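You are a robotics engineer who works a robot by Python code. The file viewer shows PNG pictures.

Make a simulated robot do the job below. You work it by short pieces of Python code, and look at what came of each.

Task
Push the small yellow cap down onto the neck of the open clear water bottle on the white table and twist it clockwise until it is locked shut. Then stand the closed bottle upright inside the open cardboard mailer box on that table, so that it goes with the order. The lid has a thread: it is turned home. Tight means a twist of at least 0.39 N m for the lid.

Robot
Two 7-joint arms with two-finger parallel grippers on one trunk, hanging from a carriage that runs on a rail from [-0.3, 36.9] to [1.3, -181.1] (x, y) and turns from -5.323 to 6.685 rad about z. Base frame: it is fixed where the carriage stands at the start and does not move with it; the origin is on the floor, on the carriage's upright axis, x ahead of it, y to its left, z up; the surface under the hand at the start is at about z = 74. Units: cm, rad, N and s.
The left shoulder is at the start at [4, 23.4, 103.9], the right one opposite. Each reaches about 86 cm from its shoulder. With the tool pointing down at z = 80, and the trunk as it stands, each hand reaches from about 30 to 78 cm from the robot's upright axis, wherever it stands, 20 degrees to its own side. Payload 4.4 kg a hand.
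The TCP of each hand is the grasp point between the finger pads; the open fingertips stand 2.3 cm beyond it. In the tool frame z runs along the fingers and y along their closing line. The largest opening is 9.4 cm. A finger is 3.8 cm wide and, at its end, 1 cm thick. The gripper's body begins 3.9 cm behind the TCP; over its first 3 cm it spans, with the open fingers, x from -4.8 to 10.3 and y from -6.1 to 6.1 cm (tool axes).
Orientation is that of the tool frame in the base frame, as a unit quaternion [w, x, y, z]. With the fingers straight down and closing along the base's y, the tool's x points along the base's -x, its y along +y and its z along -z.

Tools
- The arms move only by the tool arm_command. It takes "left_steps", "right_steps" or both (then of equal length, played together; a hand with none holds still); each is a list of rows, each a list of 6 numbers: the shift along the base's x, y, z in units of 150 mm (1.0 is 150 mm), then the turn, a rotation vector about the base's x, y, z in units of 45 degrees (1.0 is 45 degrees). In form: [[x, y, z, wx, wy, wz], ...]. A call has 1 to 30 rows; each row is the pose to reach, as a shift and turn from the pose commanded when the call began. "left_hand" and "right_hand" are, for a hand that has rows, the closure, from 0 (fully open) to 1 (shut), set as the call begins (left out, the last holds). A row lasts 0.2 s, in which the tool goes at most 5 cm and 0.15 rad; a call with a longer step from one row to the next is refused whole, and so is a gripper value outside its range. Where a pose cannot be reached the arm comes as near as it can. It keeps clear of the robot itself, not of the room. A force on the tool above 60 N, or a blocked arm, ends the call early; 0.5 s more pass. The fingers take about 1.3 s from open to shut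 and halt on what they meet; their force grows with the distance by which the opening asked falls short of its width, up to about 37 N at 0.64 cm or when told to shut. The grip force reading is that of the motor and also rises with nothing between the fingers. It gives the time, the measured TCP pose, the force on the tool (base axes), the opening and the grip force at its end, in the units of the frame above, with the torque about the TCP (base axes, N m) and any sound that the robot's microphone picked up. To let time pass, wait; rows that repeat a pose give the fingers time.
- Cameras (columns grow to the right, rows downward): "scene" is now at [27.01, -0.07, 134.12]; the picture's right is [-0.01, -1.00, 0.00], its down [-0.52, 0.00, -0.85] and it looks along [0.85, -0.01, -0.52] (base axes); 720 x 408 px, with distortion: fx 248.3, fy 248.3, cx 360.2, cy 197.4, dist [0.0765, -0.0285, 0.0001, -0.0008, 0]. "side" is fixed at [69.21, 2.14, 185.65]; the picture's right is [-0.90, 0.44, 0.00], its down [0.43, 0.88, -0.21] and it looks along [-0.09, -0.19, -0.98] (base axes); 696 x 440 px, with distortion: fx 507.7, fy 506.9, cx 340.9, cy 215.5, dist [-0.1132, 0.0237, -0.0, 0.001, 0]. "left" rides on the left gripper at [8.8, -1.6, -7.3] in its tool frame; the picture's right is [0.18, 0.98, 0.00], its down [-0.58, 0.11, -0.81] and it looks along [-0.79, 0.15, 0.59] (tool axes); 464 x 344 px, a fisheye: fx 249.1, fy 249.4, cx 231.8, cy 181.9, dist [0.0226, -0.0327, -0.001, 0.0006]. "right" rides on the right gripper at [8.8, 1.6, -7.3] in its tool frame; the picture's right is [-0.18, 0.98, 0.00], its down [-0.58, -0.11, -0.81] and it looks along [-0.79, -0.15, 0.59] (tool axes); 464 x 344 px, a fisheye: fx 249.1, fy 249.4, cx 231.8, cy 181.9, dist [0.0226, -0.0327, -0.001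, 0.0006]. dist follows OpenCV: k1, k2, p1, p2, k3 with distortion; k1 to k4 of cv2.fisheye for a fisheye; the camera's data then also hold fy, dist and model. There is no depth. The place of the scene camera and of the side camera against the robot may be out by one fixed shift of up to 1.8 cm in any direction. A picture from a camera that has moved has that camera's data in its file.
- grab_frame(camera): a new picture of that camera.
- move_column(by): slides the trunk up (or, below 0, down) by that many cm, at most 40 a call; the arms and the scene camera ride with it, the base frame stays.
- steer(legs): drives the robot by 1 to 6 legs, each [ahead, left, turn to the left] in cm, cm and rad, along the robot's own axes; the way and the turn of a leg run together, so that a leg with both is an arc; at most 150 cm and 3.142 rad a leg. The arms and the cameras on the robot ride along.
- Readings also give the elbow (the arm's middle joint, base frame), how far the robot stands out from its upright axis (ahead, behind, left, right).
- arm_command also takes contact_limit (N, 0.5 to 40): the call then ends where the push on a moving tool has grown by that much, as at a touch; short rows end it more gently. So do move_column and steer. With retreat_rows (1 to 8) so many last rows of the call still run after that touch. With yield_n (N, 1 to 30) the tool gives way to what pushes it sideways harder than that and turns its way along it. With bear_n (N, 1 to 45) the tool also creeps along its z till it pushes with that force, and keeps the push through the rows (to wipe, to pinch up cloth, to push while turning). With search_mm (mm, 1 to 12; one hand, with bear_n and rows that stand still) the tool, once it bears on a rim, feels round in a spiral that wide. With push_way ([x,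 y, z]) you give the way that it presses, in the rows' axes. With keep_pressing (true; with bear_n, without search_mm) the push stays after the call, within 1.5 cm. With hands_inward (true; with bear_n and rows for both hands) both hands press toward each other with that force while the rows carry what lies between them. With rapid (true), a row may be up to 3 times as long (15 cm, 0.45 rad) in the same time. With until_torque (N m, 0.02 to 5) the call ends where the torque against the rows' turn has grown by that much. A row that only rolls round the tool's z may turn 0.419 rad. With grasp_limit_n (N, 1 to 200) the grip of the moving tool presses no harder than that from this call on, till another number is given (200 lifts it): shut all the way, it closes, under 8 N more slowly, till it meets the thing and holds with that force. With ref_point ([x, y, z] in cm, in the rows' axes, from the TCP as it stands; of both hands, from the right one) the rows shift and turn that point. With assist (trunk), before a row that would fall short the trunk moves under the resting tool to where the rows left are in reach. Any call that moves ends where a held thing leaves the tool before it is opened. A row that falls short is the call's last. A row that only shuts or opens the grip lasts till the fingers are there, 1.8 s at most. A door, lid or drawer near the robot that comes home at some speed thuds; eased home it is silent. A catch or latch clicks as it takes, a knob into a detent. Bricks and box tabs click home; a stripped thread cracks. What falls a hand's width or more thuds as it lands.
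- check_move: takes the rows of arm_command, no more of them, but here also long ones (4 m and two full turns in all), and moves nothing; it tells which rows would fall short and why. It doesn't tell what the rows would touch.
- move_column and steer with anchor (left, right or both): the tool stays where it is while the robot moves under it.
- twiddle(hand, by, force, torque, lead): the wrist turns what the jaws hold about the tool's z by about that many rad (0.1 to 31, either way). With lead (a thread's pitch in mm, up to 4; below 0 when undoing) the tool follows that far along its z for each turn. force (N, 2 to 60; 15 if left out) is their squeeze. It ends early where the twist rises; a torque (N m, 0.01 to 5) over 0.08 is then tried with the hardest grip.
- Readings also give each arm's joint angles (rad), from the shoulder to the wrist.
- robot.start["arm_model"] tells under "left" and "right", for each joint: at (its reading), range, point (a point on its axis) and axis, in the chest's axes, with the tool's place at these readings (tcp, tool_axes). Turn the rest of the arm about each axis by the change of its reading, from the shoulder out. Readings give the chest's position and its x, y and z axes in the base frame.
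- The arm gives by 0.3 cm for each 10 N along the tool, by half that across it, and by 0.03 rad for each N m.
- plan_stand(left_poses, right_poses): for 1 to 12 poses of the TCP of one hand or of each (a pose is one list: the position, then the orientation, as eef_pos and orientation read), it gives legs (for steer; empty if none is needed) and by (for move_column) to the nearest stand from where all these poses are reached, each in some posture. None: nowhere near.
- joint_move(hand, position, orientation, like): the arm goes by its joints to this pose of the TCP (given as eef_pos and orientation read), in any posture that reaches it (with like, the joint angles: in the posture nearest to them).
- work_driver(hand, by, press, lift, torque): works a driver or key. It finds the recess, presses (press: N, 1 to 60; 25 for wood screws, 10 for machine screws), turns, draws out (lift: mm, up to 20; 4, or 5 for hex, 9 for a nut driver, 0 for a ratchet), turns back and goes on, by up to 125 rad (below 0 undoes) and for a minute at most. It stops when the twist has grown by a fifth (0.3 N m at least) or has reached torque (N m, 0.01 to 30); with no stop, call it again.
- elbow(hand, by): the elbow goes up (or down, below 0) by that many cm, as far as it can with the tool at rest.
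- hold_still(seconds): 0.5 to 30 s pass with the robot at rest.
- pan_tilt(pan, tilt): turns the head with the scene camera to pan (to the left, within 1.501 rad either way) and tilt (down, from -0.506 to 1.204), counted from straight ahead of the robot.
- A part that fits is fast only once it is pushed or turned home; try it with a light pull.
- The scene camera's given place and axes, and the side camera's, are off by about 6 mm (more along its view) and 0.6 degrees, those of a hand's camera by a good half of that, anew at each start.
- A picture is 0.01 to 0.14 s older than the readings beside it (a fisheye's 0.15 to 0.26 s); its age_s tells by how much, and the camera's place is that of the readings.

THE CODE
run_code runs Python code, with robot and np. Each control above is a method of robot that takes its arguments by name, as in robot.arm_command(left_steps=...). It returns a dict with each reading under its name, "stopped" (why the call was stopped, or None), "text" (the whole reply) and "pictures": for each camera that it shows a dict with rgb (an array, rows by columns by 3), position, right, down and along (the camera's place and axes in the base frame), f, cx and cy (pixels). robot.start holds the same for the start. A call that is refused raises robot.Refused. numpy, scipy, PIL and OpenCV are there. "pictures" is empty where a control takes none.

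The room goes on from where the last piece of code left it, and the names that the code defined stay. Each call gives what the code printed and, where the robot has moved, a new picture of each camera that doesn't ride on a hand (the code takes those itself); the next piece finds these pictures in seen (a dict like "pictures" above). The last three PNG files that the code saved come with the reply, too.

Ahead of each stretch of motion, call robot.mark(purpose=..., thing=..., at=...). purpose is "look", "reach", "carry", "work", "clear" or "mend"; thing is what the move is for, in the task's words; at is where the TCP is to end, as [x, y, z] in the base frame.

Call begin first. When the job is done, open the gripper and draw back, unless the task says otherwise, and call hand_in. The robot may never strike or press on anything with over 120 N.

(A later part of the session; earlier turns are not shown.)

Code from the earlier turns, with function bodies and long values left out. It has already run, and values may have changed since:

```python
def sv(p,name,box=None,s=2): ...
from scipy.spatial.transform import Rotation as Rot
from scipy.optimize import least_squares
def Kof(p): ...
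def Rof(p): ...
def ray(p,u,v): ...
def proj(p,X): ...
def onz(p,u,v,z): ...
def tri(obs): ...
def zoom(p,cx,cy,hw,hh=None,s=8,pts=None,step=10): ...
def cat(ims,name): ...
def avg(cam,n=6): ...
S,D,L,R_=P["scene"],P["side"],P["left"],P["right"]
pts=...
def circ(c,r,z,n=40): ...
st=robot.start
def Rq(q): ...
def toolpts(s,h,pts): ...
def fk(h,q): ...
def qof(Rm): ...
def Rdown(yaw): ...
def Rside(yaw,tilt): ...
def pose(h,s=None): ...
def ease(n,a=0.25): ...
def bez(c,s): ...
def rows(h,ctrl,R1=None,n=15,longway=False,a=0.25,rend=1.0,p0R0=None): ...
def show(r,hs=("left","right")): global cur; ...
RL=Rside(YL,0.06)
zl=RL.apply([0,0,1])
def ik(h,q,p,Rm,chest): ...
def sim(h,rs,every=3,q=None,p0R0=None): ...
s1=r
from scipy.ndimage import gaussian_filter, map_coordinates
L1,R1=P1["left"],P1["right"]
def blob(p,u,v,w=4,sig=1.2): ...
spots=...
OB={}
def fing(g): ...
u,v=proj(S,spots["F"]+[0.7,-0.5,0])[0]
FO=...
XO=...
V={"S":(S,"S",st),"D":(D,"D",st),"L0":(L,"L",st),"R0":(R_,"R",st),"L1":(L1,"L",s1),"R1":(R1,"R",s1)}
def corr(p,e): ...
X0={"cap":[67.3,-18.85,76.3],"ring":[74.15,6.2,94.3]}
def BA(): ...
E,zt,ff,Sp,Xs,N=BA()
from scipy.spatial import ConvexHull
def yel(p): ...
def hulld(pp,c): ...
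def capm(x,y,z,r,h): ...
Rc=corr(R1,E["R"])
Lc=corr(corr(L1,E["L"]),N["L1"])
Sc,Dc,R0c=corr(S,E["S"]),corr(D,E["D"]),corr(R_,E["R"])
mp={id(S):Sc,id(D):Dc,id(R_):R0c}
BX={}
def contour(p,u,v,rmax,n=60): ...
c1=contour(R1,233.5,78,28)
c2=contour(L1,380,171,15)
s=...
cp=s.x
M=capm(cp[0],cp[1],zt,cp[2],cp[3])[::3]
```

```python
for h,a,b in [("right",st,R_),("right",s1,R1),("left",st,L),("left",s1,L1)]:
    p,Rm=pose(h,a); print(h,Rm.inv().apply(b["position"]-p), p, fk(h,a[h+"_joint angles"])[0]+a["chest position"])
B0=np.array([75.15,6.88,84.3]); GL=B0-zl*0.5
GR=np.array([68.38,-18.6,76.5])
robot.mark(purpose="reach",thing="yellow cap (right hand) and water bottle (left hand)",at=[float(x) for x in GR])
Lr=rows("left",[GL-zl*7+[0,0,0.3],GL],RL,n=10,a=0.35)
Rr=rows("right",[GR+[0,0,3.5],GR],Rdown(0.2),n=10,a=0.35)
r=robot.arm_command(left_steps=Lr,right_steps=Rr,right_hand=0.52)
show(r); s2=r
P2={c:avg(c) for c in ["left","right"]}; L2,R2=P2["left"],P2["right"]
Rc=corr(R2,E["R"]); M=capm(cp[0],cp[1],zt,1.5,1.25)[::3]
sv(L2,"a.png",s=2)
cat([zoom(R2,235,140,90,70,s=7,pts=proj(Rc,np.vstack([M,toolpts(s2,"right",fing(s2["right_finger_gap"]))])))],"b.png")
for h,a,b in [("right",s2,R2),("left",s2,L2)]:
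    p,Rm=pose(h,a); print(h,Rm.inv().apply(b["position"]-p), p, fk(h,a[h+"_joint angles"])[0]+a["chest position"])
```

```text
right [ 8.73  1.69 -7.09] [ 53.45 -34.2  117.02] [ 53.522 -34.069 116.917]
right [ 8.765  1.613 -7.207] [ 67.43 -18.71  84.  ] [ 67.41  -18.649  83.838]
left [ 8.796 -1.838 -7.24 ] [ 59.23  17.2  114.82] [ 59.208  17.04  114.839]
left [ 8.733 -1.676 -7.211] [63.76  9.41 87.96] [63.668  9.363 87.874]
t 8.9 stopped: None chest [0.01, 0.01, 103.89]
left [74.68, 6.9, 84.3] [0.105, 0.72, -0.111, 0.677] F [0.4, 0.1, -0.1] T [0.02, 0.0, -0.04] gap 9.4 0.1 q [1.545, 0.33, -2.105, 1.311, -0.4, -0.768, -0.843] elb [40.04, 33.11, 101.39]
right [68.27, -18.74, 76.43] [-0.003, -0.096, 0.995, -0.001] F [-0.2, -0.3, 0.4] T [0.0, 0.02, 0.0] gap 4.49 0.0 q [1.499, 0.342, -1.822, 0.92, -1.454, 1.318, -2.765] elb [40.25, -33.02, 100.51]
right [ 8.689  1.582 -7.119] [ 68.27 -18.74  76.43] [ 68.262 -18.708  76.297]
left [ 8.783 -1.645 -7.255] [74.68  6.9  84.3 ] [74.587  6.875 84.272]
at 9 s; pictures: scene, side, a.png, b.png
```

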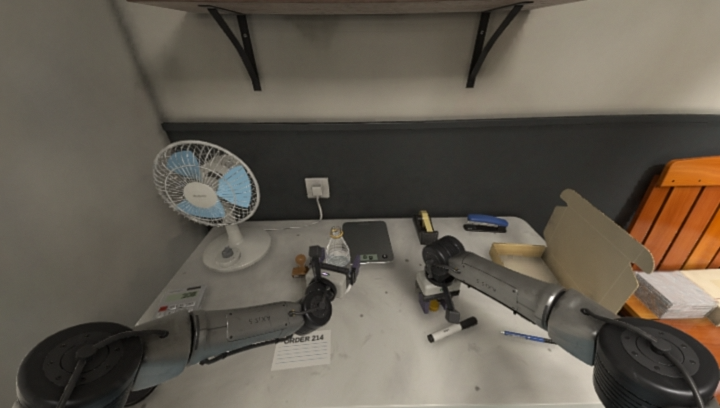

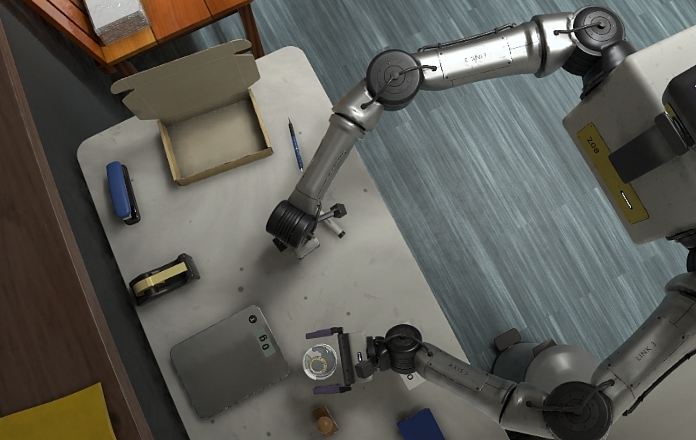

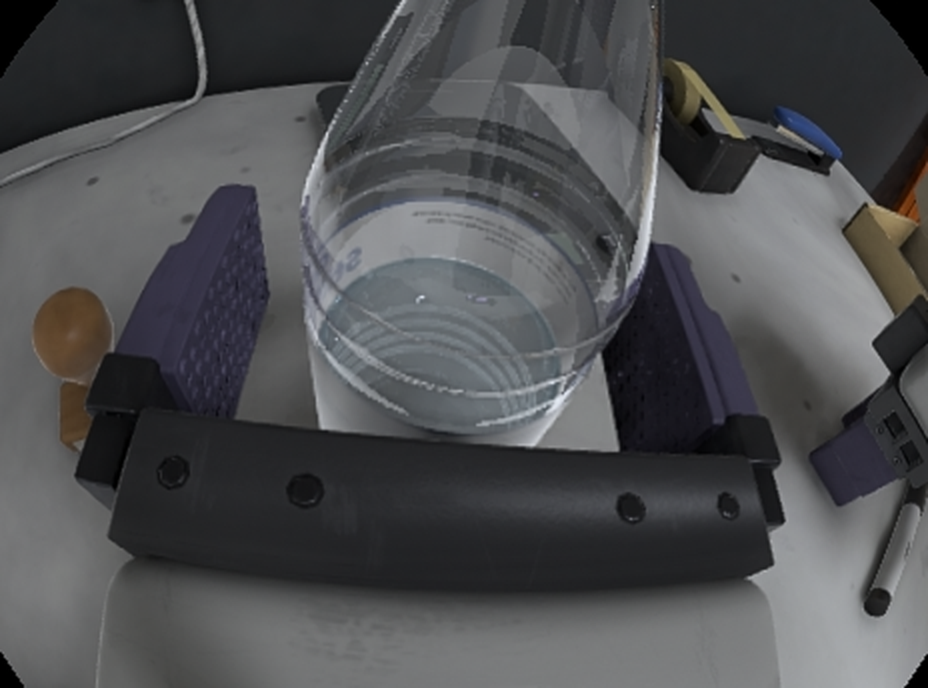

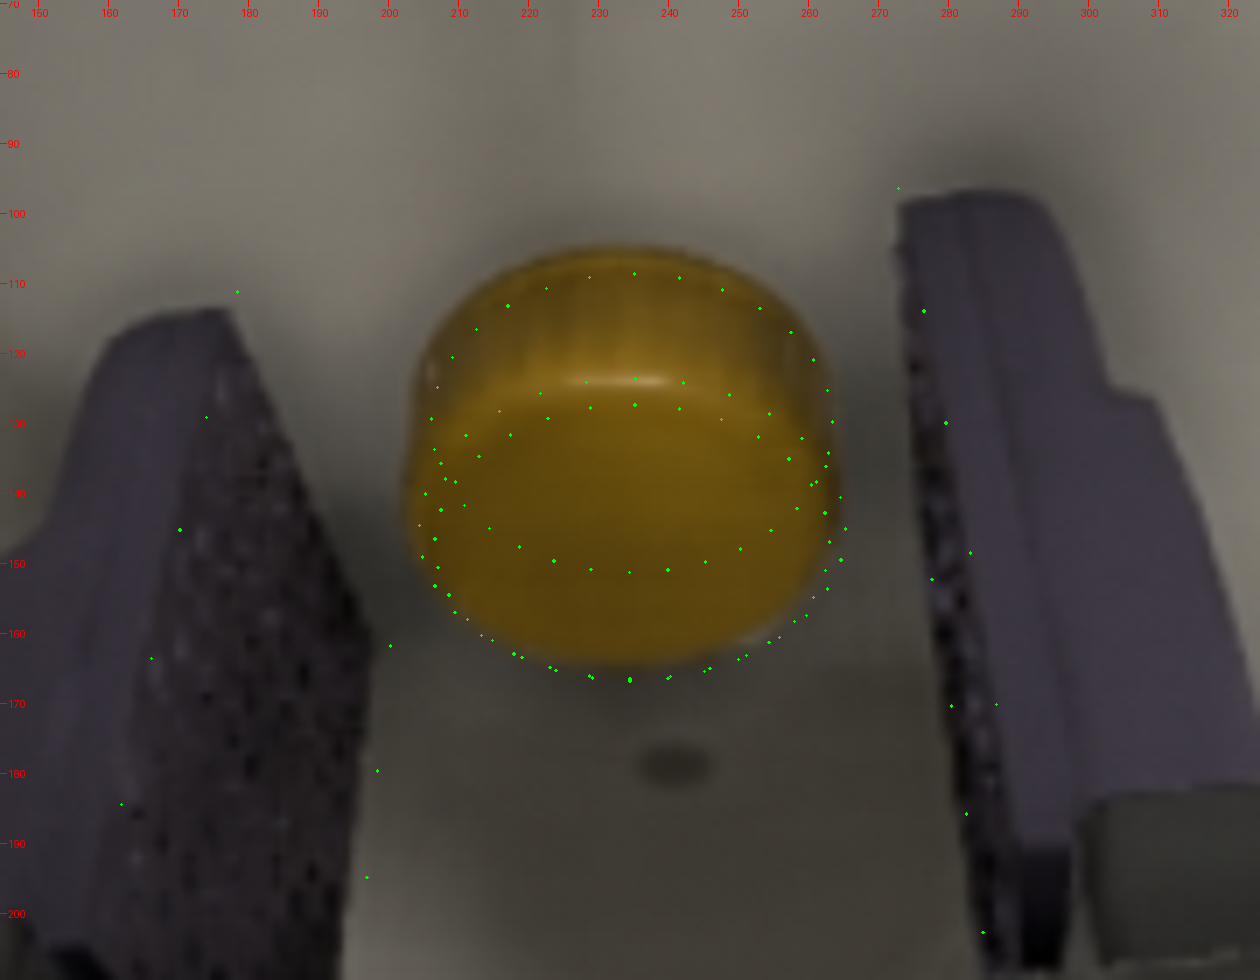

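```python
V["R2"]=(R2,"R",s2);V["L2"]=(L2,"L",s2)
def addspots(vn,keys,sig,w=6):
    p=V[vn][0]; pc=corr(p,E[V[vn][1]]); ims=[]
    for k in keys:
        u,v=proj(pc,Sp[k])[0]; b=blob(p,u,v,w,sig)
        print(vn,k,(round(u,1),round(v,1)),None if b is None else np.array(b))
        if b and b[2]>5: OB[(vn,k)]=b
addspots("R2","ABCDE",2.5); addspots("L2","ABCFG",1.4)
c1=contour(R2,233.5,136,38,90)
s=least_squares(lambda x:hulld(proj(Rc,capm(x[0],x[1],zt,x[2],x[3])),c1),[68.3,-18.6,1.5,1.2],loss="soft_l1")
print(s.x,s.fun.std()); XO[("R2","cap")]=proj(Rc,[s.x[0],s.x[1],zt+1.27])[0]
XO[("R1","cap")]=proj(corr(R1,E["R"]),[cp[0],cp[1],zt+1.27])[0]
FO+=[("R2",4.49,1,-1,177.3,113.4),("R2",4.49,1,1,272.7,98.5),("R2",4.49,-1,-1,197.8,160.5)]
E,zt,ff,Sp,Xs,N=BA(); print(E,zt,ff,Xs,N,sep="\n")
Rc=corr(corr(R2,E["R"]),N["R2"])
s=least_squares(lambda x:hulld(proj(Rc,capm(x[0],x[1],zt,x[2],x[3])),c1),[68.3,-18.6,1.5,1.2],loss="soft_l1"); print(s.x)
p,Rm=pose("right",s2)
for ztip in (74.0,74.15,74.3):
    c=[Rm.inv().apply(onz(Rc,u,v,ztip)-np.r_[s.x[:2],ztip]) for u,v in [(177.3,113.4),(272.7,98.5),(197.8,160.5)]]; print(ztip,np.array(c)[:,:2].ravel())
Lc=corr(corr(L2,E["L"]),N["L2"])
cat([zoom(L2,230,120,130,110,s=4,pts=proj(Lc,np.vstack([toolpts(s2,"left",fing(9.4))]+[circ(Xs["ring"],3.17,zt+h,60) for h in (6.5,11,13.5)])))],"a.png")
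p,Rm=pose("left",s2);print(Rm.inv().apply(np.r_[Xs["ring"][:2],p[2]]-p), Rm.as_matrix())
sv(R2,"b.png")
```

```text
R2 A (np.float64(242.5), np.float64(180.9)) [240.864 179.166   8.907]
R2 B (np.float64(233.2), np.float64(242.2)) [228.452 237.7     2.859]
R2 C (np.float64(269.8), np.float64(249.0)) None
R2 D (np.float64(391.7), np.float64(182.8)) [390.586 181.609  18.688]
R2 E (np.float64(488.7), np.float64(128.7)) None
L2 A (np.float64(402.0), np.float64(202.2)) [403.286 202.072   8.787]
L2 B (np.float64(366.5), np.float64(138.6)) [367.579 138.925  14.88 ]
L2 C (np.float64(340.5), np.float64(129.1)) None
L2 F (np.float64(92.2), np.float64(109.3)) [ 92.802 108.894  14.433]
L2 G (np.float64(44.5), np.float64(90.3)) [45.868 90.11  18.448]
[ 68.15  -18.682   1.451   1.341] 0.4714513577831643
cost 59.692321339268055 111 sd zt 0.0893336475216607 max 2.0196598250258546 110
{'S': array([-1.038,  0.263, -1.362, -0.001, -0.002, -0.009]), 'D': array([ 0.888, -0.136, -0.926, -0.003,  0.001,  0.002]), 'L': array([ 0.329,  0.031,  0.399,  0.007, -0.006, -0.007]), 'R': array([0.127, 0.164, 0.046, 0.002, 0.005, 0.001])}
73.88632775506132
[-0.072  0.052 -0.052]
{'cap': array([ 68.33 , -18.615,  75.1  ]), 'ring': array([75.15 ,  6.803, 93.715])}
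{'L0': array([ 0.028,  0.028, -0.003,  0.001, -0.001, -0.   ]), 'R0': array([ 0.012,  0.021,  0.009,  0.001,  0.   , -0.001]), 'L1': array([ 0.085,  0.022,  0.006,  0.001, -0.003, -0.002]), 'R1': array([-0.018, -0.049,  0.023, -0.001,  0.   ,  0.   ]), 'R2': array([ 0.037,  0.051, -0.001,  0.001, -0.001,  0.   ]), 'L2': array([-0.02 ,  0.02 ,  0.018, -0.   ,  0.002,  0.   ])}
[ 68.251 -18.617   1.464   1.353]
74.0 [ 1.603 -2.515  1.608  2.173 -2.009 -2.518]
74.15 [ 1.708 -2.452  1.714  2.165 -1.848 -2.455]
74.3 [ 1.814 -2.389  1.819  2.156 -1.687 -2.391]
[ 0.029 -0.05   0.477] [[ 0.059 -0.302  0.951]
 [-0.018 -0.953 -0.301]
 [ 0.998  0.001 -0.061]]
at 9 s; pictures: a.png, b.png
```

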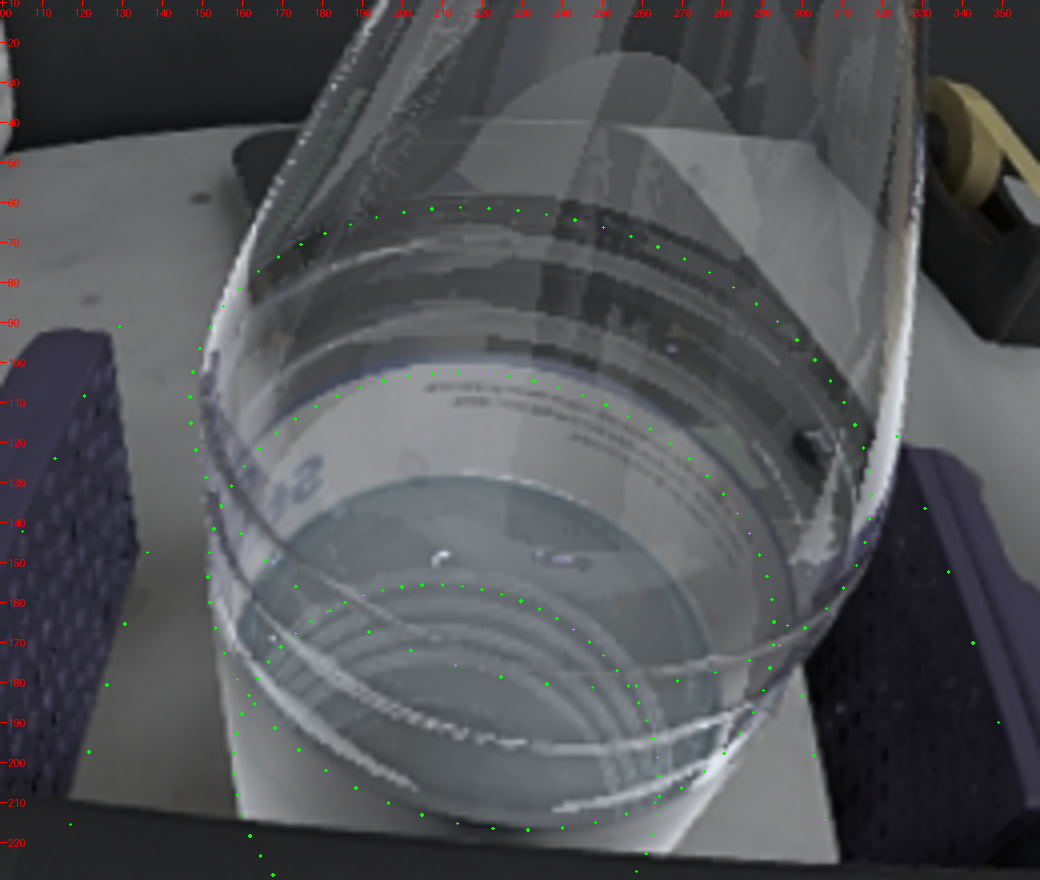

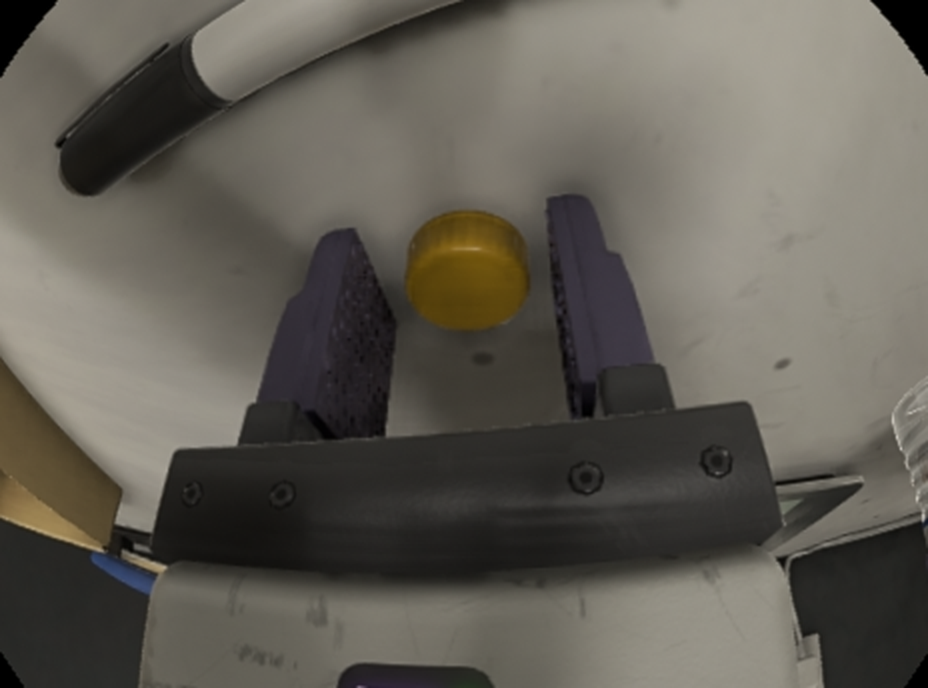

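```python
Z=[[0,0,0,0,0,0]]
r=robot.arm_command(left_steps=Z,right_steps=Z,left_hand=1,right_hand=1,grasp_limit_n=26)
show(r); s3=r
P3={c:avg(c) for c in ["left","right"]}; L3,R3=P3["left"],P3["right"]
sv(L3,"a.png",s=2); sv(R3,"b.png",s=2)
```

```text
t 10.5 stopped: None chest [0.02, -0.0, 103.89]
left [74.67, 6.95, 84.32] [0.106, 0.72, -0.111, 0.677] F [-1.0, -1.3, -0.3] T [0.03, 0.02, -0.01] gap 6.11 21.1 q [1.545, 0.332, -2.103, 1.312, -0.403, -0.768, -0.843] elb [40.07, 33.05, 101.36]
right [68.28, -18.74, 76.44] [-0.003, -0.096, 0.995, -0.001] F [-1.3, -0.4, 0.2] T [0.01, -0.02, 0.01] gap 3.03 24.8 q [1.499, 0.34, -1.822, 0.92, -1.454, 1.318, -2.765] elb [40.25, -33.02, 100.51]
at 11 s; pictures: scene, side, a.png, b.png
```

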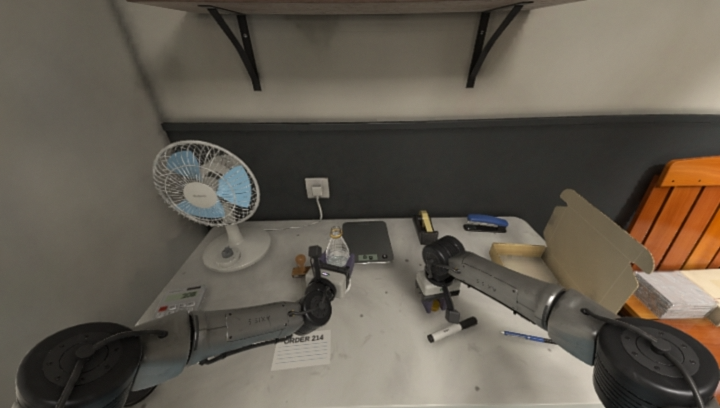

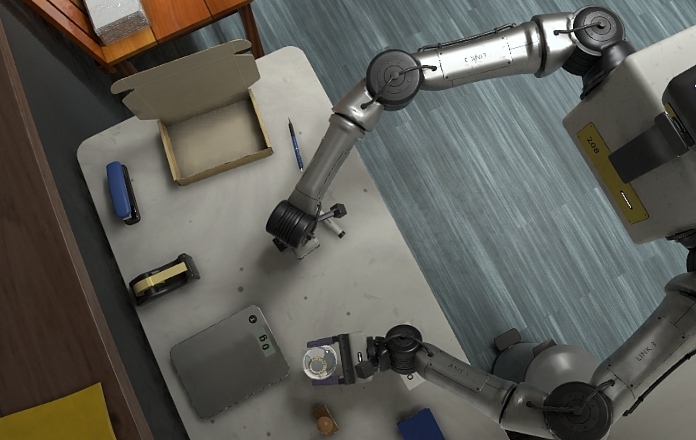

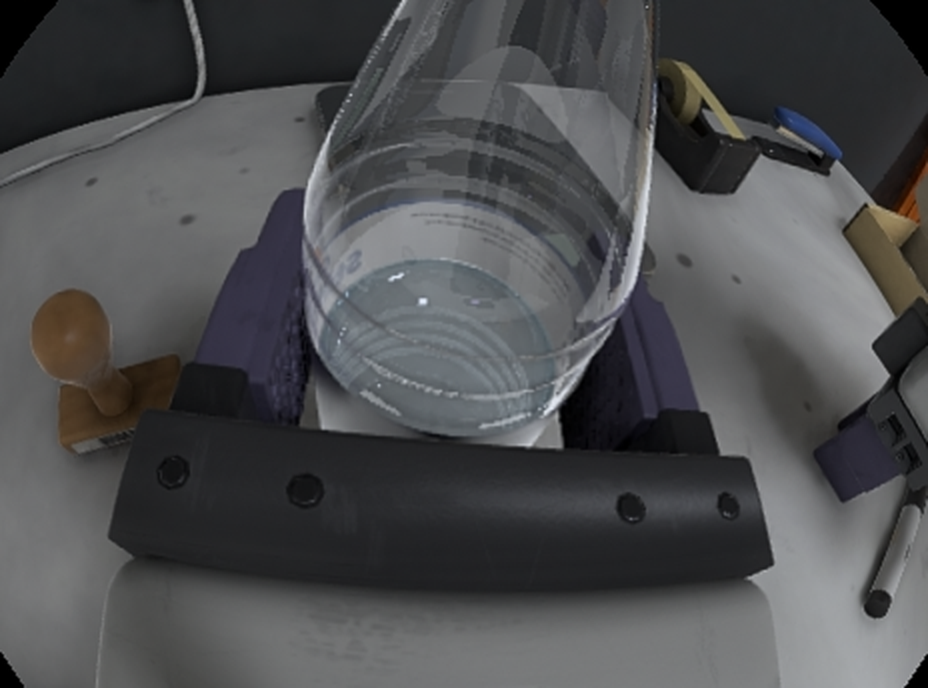

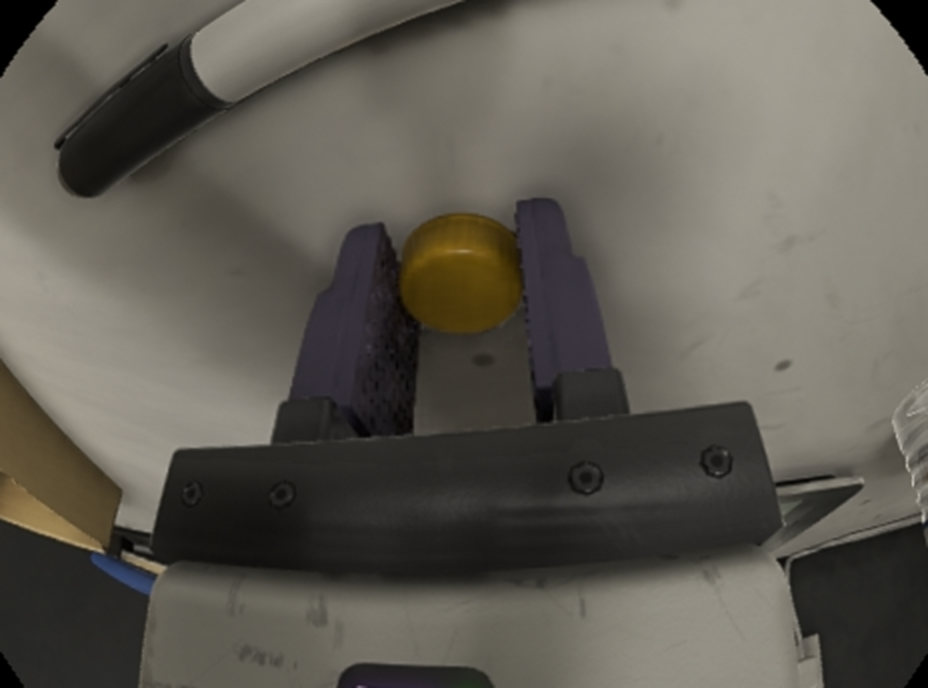

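```python
W=np.array([62.,-5.]); pl,_=pose("left"); pr_,_=pose("right")
GL2=np.r_[W-zl[:2]*0.48,pl[2]]
YR=0.5
Lr=rows("left",[pl+[0,0,3],GL2+[0,0,3],GL2],None,n=20,a=0.35)
Rr=rows("right",[pr_+[0,0,14],[65,-15,104],[W[0],W[1]-1.5,103]],Rdown(YR),n=20,a=0.3)
q=sim("right",Rr,4); sim("left",Lr,10)
p0,R0=pose("right")
ex=[[*((np.r_[W,96.6]-p0)/15),*((np.array([0,0,YR-0.193-a]))/(np.pi/4))] for a in np.linspace(0,5.6,9)]
ex=[[float(x) for x in e] for e in ex]
print(robot.check_move(left_steps=Lr+[Lr[-1]]*9,right_steps=Rr+ex)["text"])
```

```text
3 [ 68.194 -18.637  80.416] [ 1.562  0.365 -1.81   0.973 -1.439  1.372 -2.768] 0.0 elb [ 40.084 -33.962 102.824] wr [ 68.274 -18.603  96.616] cam [ 59.452 -20.598  87.766]
7 [ 67.187 -17.262  90.628] [ 1.711  0.385 -1.769  1.061 -1.386  1.513 -2.787] 0.0 elb [ 39.617 -34.668 108.28 ] wr [ 67.242 -17.237 106.828] cam [ 58.622 -19.928  97.965]
11 [ 65.159 -13.832  99.143] [ 1.83   0.351 -1.721  1.102 -1.327  1.63  -2.793] 0.0 elb [ 39.157 -33.431 112.725] wr [ 65.188 -13.819 115.343] cam [ 56.85  -17.247 106.463]
15 [ 62.862  -8.8   102.902] [ 1.883  0.283 -1.687  1.13  -1.288  1.675 -2.768] 0.0 elb [ 39.174 -30.932 114.868] wr [ 62.867  -8.8   119.102] cam [ 54.844 -12.879 110.207]
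19 [ 62.   -6.5 103. ] [ 1.886  0.251 -1.679  1.143 -1.281  1.671 -2.751] 0.0 elb [ 39.354 -29.725 115.047] wr [ 61.997  -6.505 119.2  ] cam [ 54.102 -10.815 110.3  ]
9 [68.106  1.046 86.57 ] [ 1.608  0.295 -2.105  1.562 -0.246 -0.997 -0.979] 0.0 elb [ 40.668  31.73  103.671] wr [52.694  5.936 87.564] cam [61.694  3.11  95.999]
19 [61.542 -4.858 84.32 ] [ 1.558  0.189 -2.099  1.675 -0.212 -1.221 -1.03 ] 0.0 elb [ 41.282  27.829 101.844] wr [46.13   0.032 85.315] cam [55.13  -2.794 93.749]
every row is in reach
at 11 s; pictures: scene, side
```

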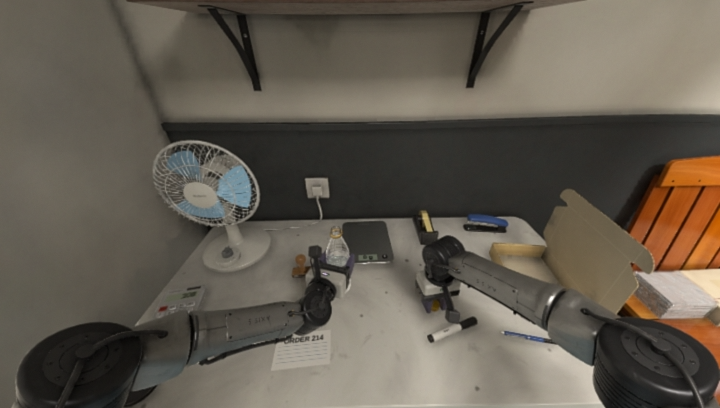

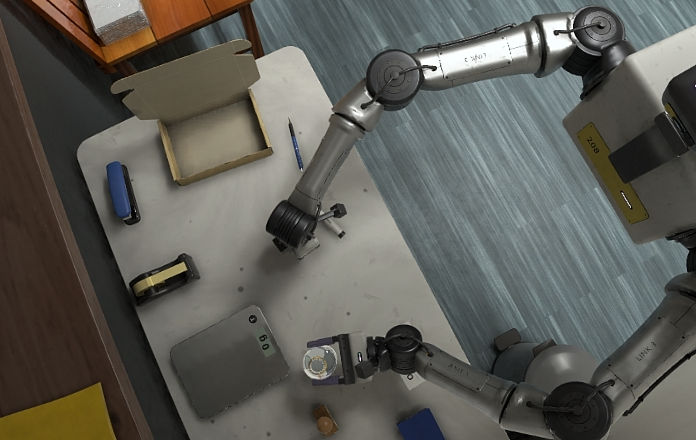

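```python
robot.mark(purpose="carry",thing="yellow cap to the neck of the water bottle (bottle brought into both hands' reach)",at=[62,-5.5,102.5])
Rr=rows("right",[pr_+[0,0,14],[65,-15,104],[W[0],W[1]-0.5,102.5]],Rdown(YR),n=20,a=0.3)
r=robot.arm_command(left_steps=Lr,right_steps=Rr)
show(r); s4=r
P4={c:avg(c) for c in ["left","right","scene"]}; L4,R4,S4=P4["left"],P4["right"],P4["scene"]
sv(L4,"a.png",s=2); sv(R4,"b.png",s=2.5); cat([zoom(S4,380,260,50,50,s=8)],"c.png")
```

```text
t 15.0 stopped: None chest [-0.02, -0.06, 103.48]
left [61.46, -4.92, 84.37] [0.107, 0.719, -0.112, 0.678] F [-0.6, 0.3, -0.5] T [0.0, 0.03, -0.01] gap 6.1 21.6 q [1.571, 0.187, -2.105, 1.681, -0.202, -1.225, -1.026] elb [41.16, 27.62, 102.01]
right [61.95, -5.47, 102.35] [-0.001, -0.249, 0.968, 0.003] F [0.4, 0.3, -0.1] T [0.04, 0.01, -0.02] gap 3.03 25.3 q [1.881, 0.227, -1.677, 1.124, -1.278, 1.667, -2.751] elb [39.35, -29.03, 114.33]
at 15 s; pictures: scene, side, a.png, b.png, c.png
```

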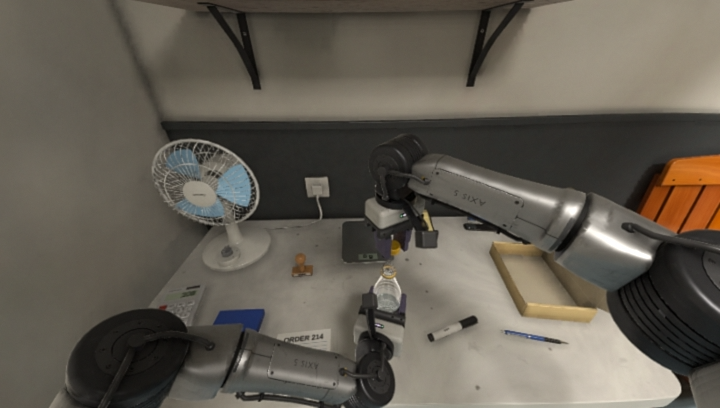

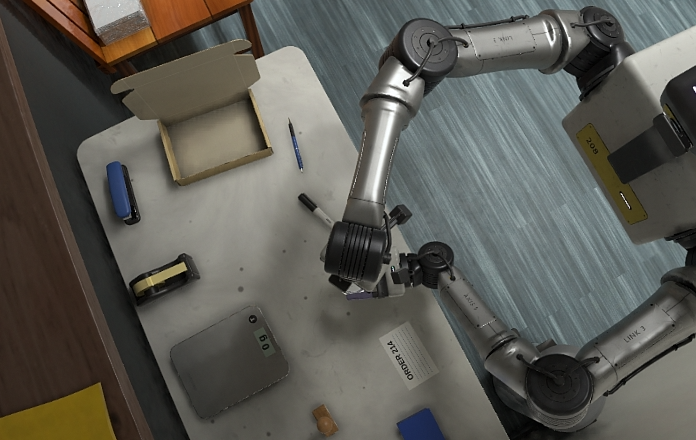

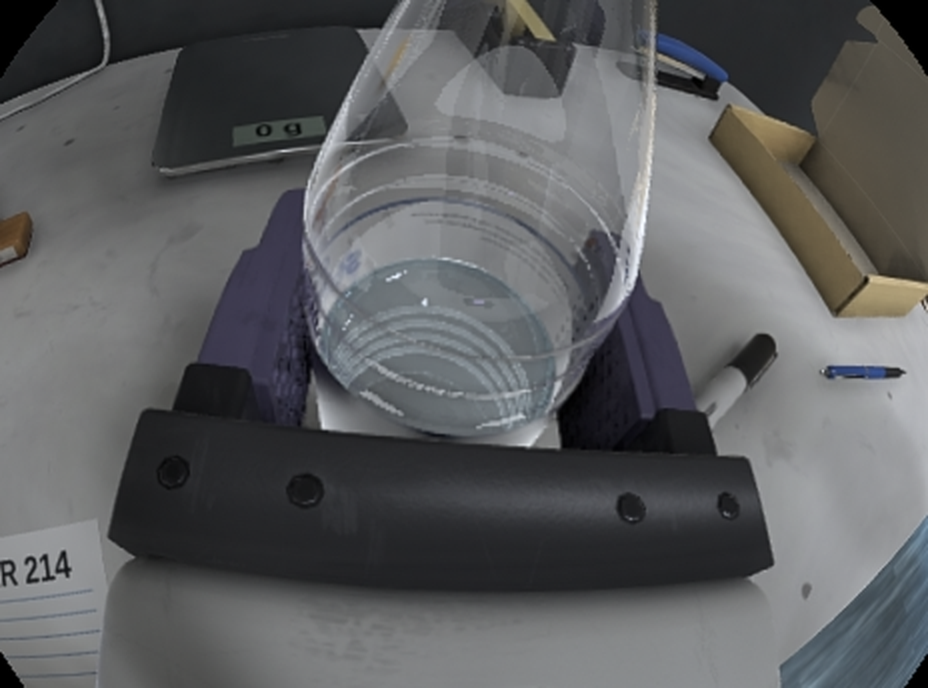

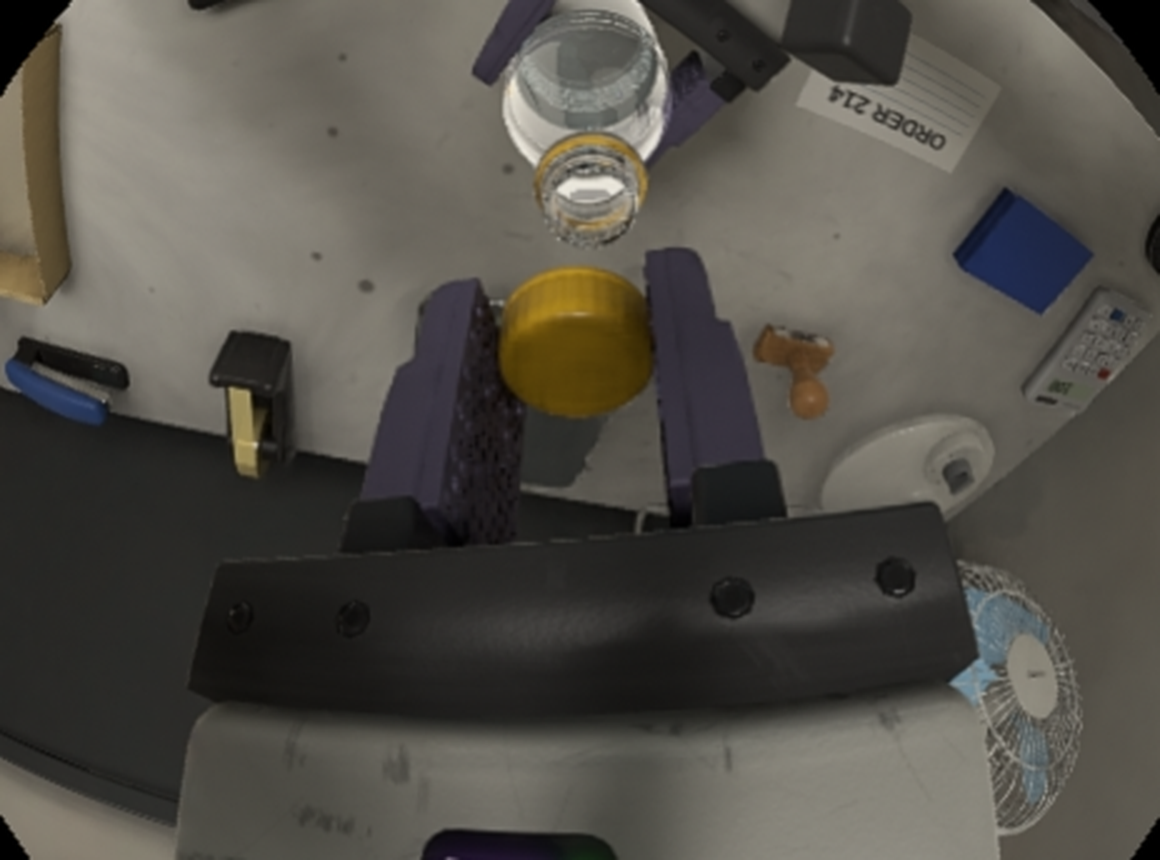

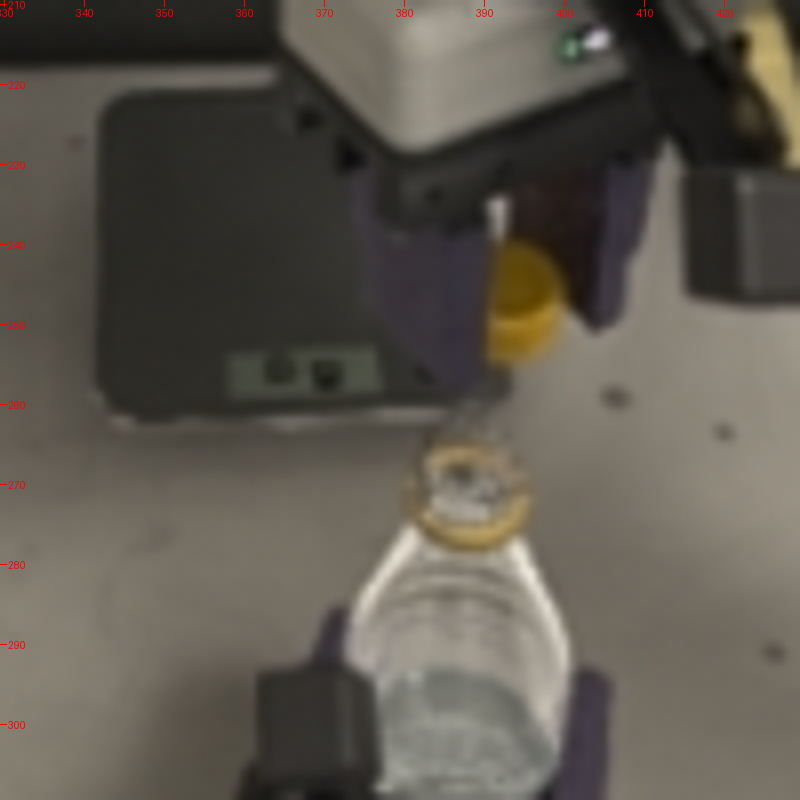

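```python
V["R4"]=(R4,"R",s4); V["L4"]=(L4,"L",s4)
addspots("R4","ABCD",1.5,4)
OB[("R4","F")]=None; del OB[("R4","F")]
addspots("L4","F",1.3,4)
E,zt,ff,Sp,Xs,N=BA(); print(E,zt,ff,Xs,N,sep="\n")
Rc=corr(corr(R4,E["R"]),N["R4"]); Sc4=corr(S4,E["S"])
pl4,Rl4=pose("left"); nk=pl4+Rl4.apply([0.03,0,0.48]); print(nk)
M=np.vstack([circ(nk,1.55,93.7),circ(nk,1.25,95.2)])
cat([zoom(R4,236,76,32,s=12),zoom(R4,236,76,32,s=12,pts=proj(Rc,M))],"a.png")
cat([zoom(S4,388,262,25,s=12,pts=proj(Sc4,M)),zoom(R4,231,136,40,s=10)],"b.png")
print(tri([(Sc4,388.3,271.5),(Rc,236.3,73.5)]))
```

```text
R4 A (np.float64(132.9), np.float64(52.3)) [132.651  52.402  13.64 ]
R4 B (np.float64(126.5), np.float64(102.2)) [126.205 102.044  16.396]
R4 C (np.float64(146.4), np.float64(114.2)) [145.99  113.977  25.296]
R4 D (np.float64(203.3), np.float64(67.1)) None
L4 F (np.float64(33.6), np.float64(70.4)) [33.894 70.741 12.203]
cost 61.30211878026468 119 sd zt 0.08758058001516457 max 2.0463759443156846 118
{'S': array([-1.035,  0.267, -1.347, -0.001, -0.002, -0.009]), 'D': array([ 0.882, -0.118, -0.896, -0.004,  0.001,  0.002]), 'L': array([ 0.332,  0.028,  0.41 ,  0.006, -0.006, -0.008]), 'R': array([0.125, 0.159, 0.056, 0.002, 0.005, 0.001])}
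73.87330623593766
[-0.073  0.049 -0.049]
{'cap': array([ 68.333, -18.622,  75.09 ]), 'ring': array([75.158,  6.796, 93.702])}
{'L0': array([ 0.026,  0.029,  0.   ,  0.001, -0.001, -0.   ]), 'R0': array([ 0.011,  0.02 ,  0.01 ,  0.001,  0.001, -0.001]), 'L1': array([ 0.087,  0.024,  0.011,  0.002, -0.003, -0.002]), 'R1': array([-0.022, -0.05 ,  0.026, -0.001,  0.001,  0.   ]), 'R2': array([ 0.032,  0.049,  0.003,  0.001, -0.001,  0.   ]), 'L2': array([-0.015,  0.024,  0.024, -0.   ,  0.001,  0.   ]), 'R4': array([ 0.014,  0.003, -0.007,  0.   , -0.001, -0.   ]), 'L4': array([-0.006, -0.009, -0.012, -0.001,  0.001, -0.   ])}
[61.918 -5.067 84.372]
(array([62.019, -5.07 , 93.797]), [0.04, 0.04])
at 15 s; pictures: a.png, b.png
```

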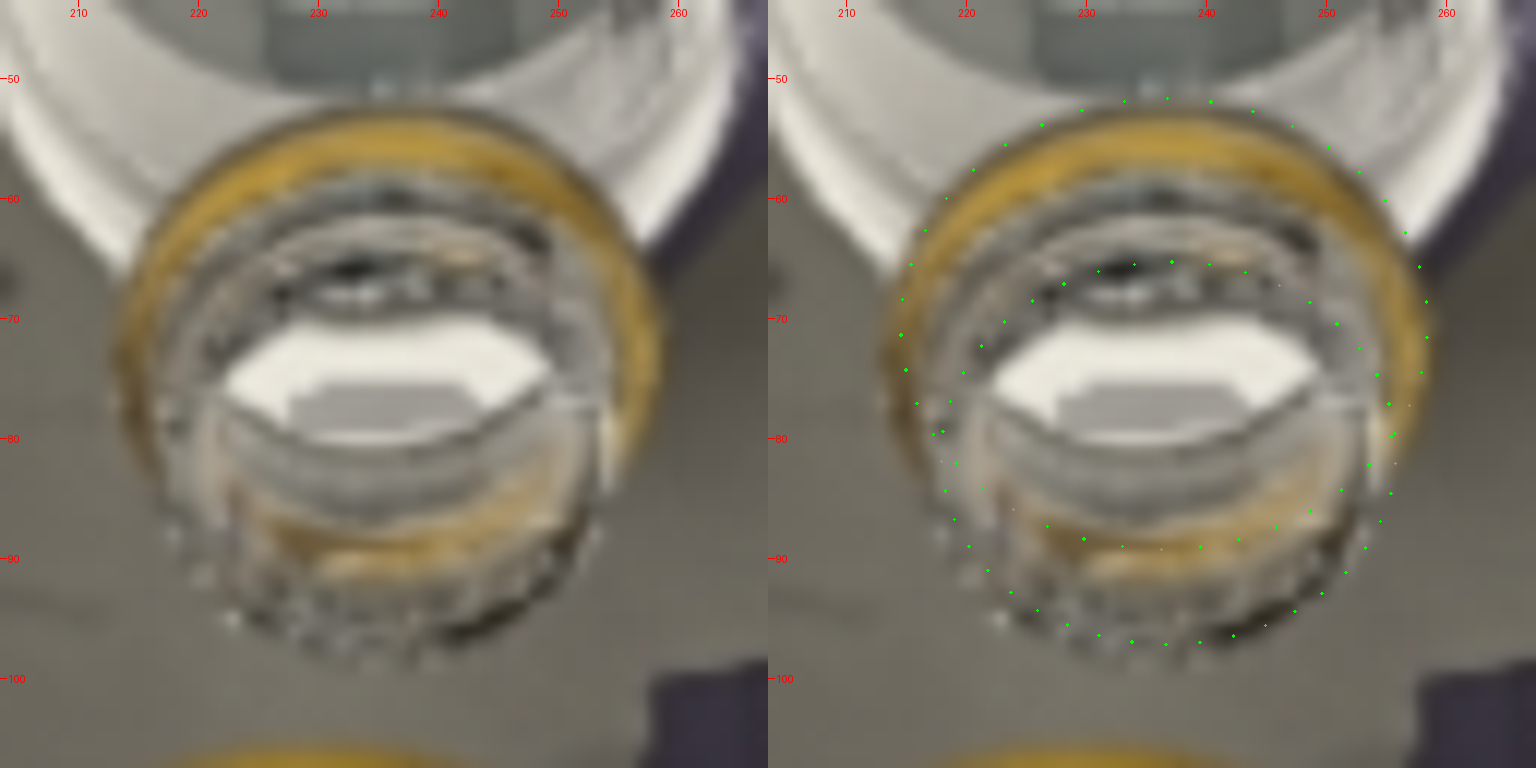

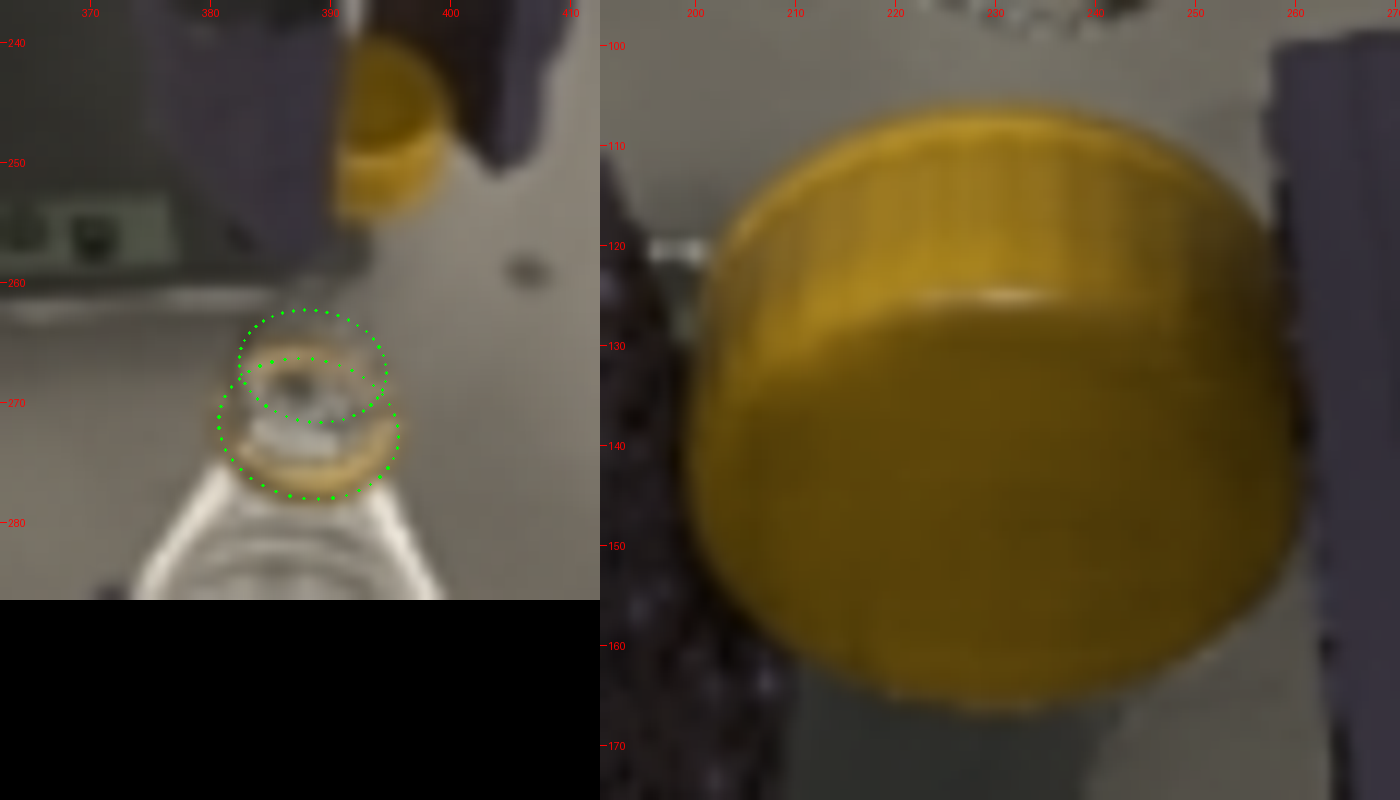

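```python
c4=contour(R4,230,137,35,90)
dz=corr(corr(R2,E["R"]),N["R2"])["position"][2]-zt; zc=Rc["position"][2]-dz; print(dz,zc, R2["position"],R3["position"],R4["position"])
for z in (zc,zc-0.15):
    s=least_squares(lambda x:hulld(proj(Rc,capm(x[0],x[1],z,x[2],x[3])),c4),[62,-5.5,1.5,1.2],loss="soft_l1"); print(s.x,s.fun.std())
print(tri([(Sc4,393.0,244.5),(Rc,229.8,146.5)]))
p,Rm=pose("right"); print(p,Rm.as_matrix(),Rm.inv().apply(R4["position"]-p))
# tool axis from the camera's axes
for a,b in [(st,R_),(s1,R1),(s2,R2),(s4,R4)]:
    print(np.round(Rq(a["right_orientation"]).inv().apply(Rof(b)).ravel(),4).tolist())
```

```text
9.857634830600404 99.8539140696617 [ 59.48 -18.83  83.6 ] [ 59.49 -18.83  83.61] [ 53.7   -8.27 109.61]
[62.203 -5.449  1.53   1.307] 0.4446374036356059
[62.332 -5.408  1.553  1.326] 0.4446254173319556
(array([ 61.76 ,  -5.58 , 101.466]), [0.05, 0.05])
[ 61.95  -5.47 102.35] [[-0.876 -0.483 -0.003]
 [-0.483  0.876  0.005]
 [ 0.     0.006 -1.   ]] [ 8.58   1.574 -7.246]
[-0.1833, 0.983, -0.0003, -0.5813, -0.1086, -0.8063, -0.7927, -0.1477, 0.5914]
[-0.1832, 0.9831, 0.0016, -0.5822, -0.1073, -0.806, -0.7921, -0.1487, 0.592]
[-0.1845, 0.9829, -0.0002, -0.5819, -0.1094, -0.8059, -0.7921, -0.1486, 0.5919]
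[-0.1846, 0.9828, 0.001, -0.5811, -0.1083, -0.8066, -0.7926, -0.1495, 0.5911]
at 15 s; pictures: none, as the robot has not moved
```

```python
p,Rm=pose("right"); T=p+[-0.12,0.39,-4.0]
robot.mark(purpose="carry",thing="yellow cap onto the neck of the bottle",at=[float(x) for x in T])
r=robot.arm_command(right_steps=rows("right",[T+[0,0,2],T],Rdown(YR+0.003),n=6,a=0.4),right_hand=1,grasp_limit_n=200)
show(r); s5=r
P5={c:avg(c) for c in ["right","scene"]}; R5,S5=P5["right"],P5["scene"]
V["R5"]=(R5,"R",s5); addspots("R5","ABC",1.6,4)
E,zt,ff,Sp,Xs,N=BA()
Rc5=corr(corr(R5,E["R"]),N["R5"]); Sc5=corr(S5,E["S"])
nk=np.array([62.02,-5.07]); zc5=Rc5["position"][2]-dz
s=least_squares(lambda x:hulld(proj(Rc5,capm(x[0],x[1],zc5,x[2],x[3])),c4),[62,-5.5,1.5,1.2],loss="soft_l1"); print(s.x,zc5,R5["position"],N["R5"])
M=np.vstack([circ(nk,1.57,93.7),circ(nk,1.25,95.25)])
cat([zoom(R5,232,122,48,s=8),zoom(R5,232,122,48,s=8,pts=proj(Rc5,M))],"a.png")
cat([zoom(S5,388,266,25,s=12,pts=proj(Sc5,np.vstack([M[:40],circ(s.x,1.5,zc5+1.3)])))],"b.png")
```

```text
t 16.4 stopped: None chest [-0.01, -0.07, 103.47]
left [61.46, -4.91, 84.37] [0.106, 0.719, -0.111, 0.678] F [0.0, -1.5, 1.0] T [-0.03, -0.01, 0.01] gap 6.1 22.0 q [1.571, 0.187, -2.105, 1.682, -0.202, -1.225, -1.026] elb [41.16, 27.62, 102.01]
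right [61.86, -5.0, 98.46] [0.004, -0.25, 0.968, 0.0] F [0.3, -0.4, 0.9] T [-0.02, 0.01, -0.08] gap 3.02 36.5 q [1.831, 0.241, -1.695, 1.185, -1.318, 1.602, -2.714] elb [40.0, -29.26, 112.87]
R5 A (np.float64(122.3), np.float64(62.0)) [123.483  61.801  14.236]
R5 B (np.float64(117.7), np.float64(113.7)) [118.727 113.346  16.271]
R5 C (np.float64(139.0), np.float64(126.0)) [140.028 125.649  25.563]
cost 63.81249359486291 125 sd zt 0.08727339954729744 max 1.9477580877971263 124
[62.115 -5.149  1.543  1.337] 95.93617456494786 [ 53.43  -7.95 105.65] [-0.039  0.014 -0.019  0.     0.002  0.001]
at 16 s; pictures: scene, side, a.png, b.png
```

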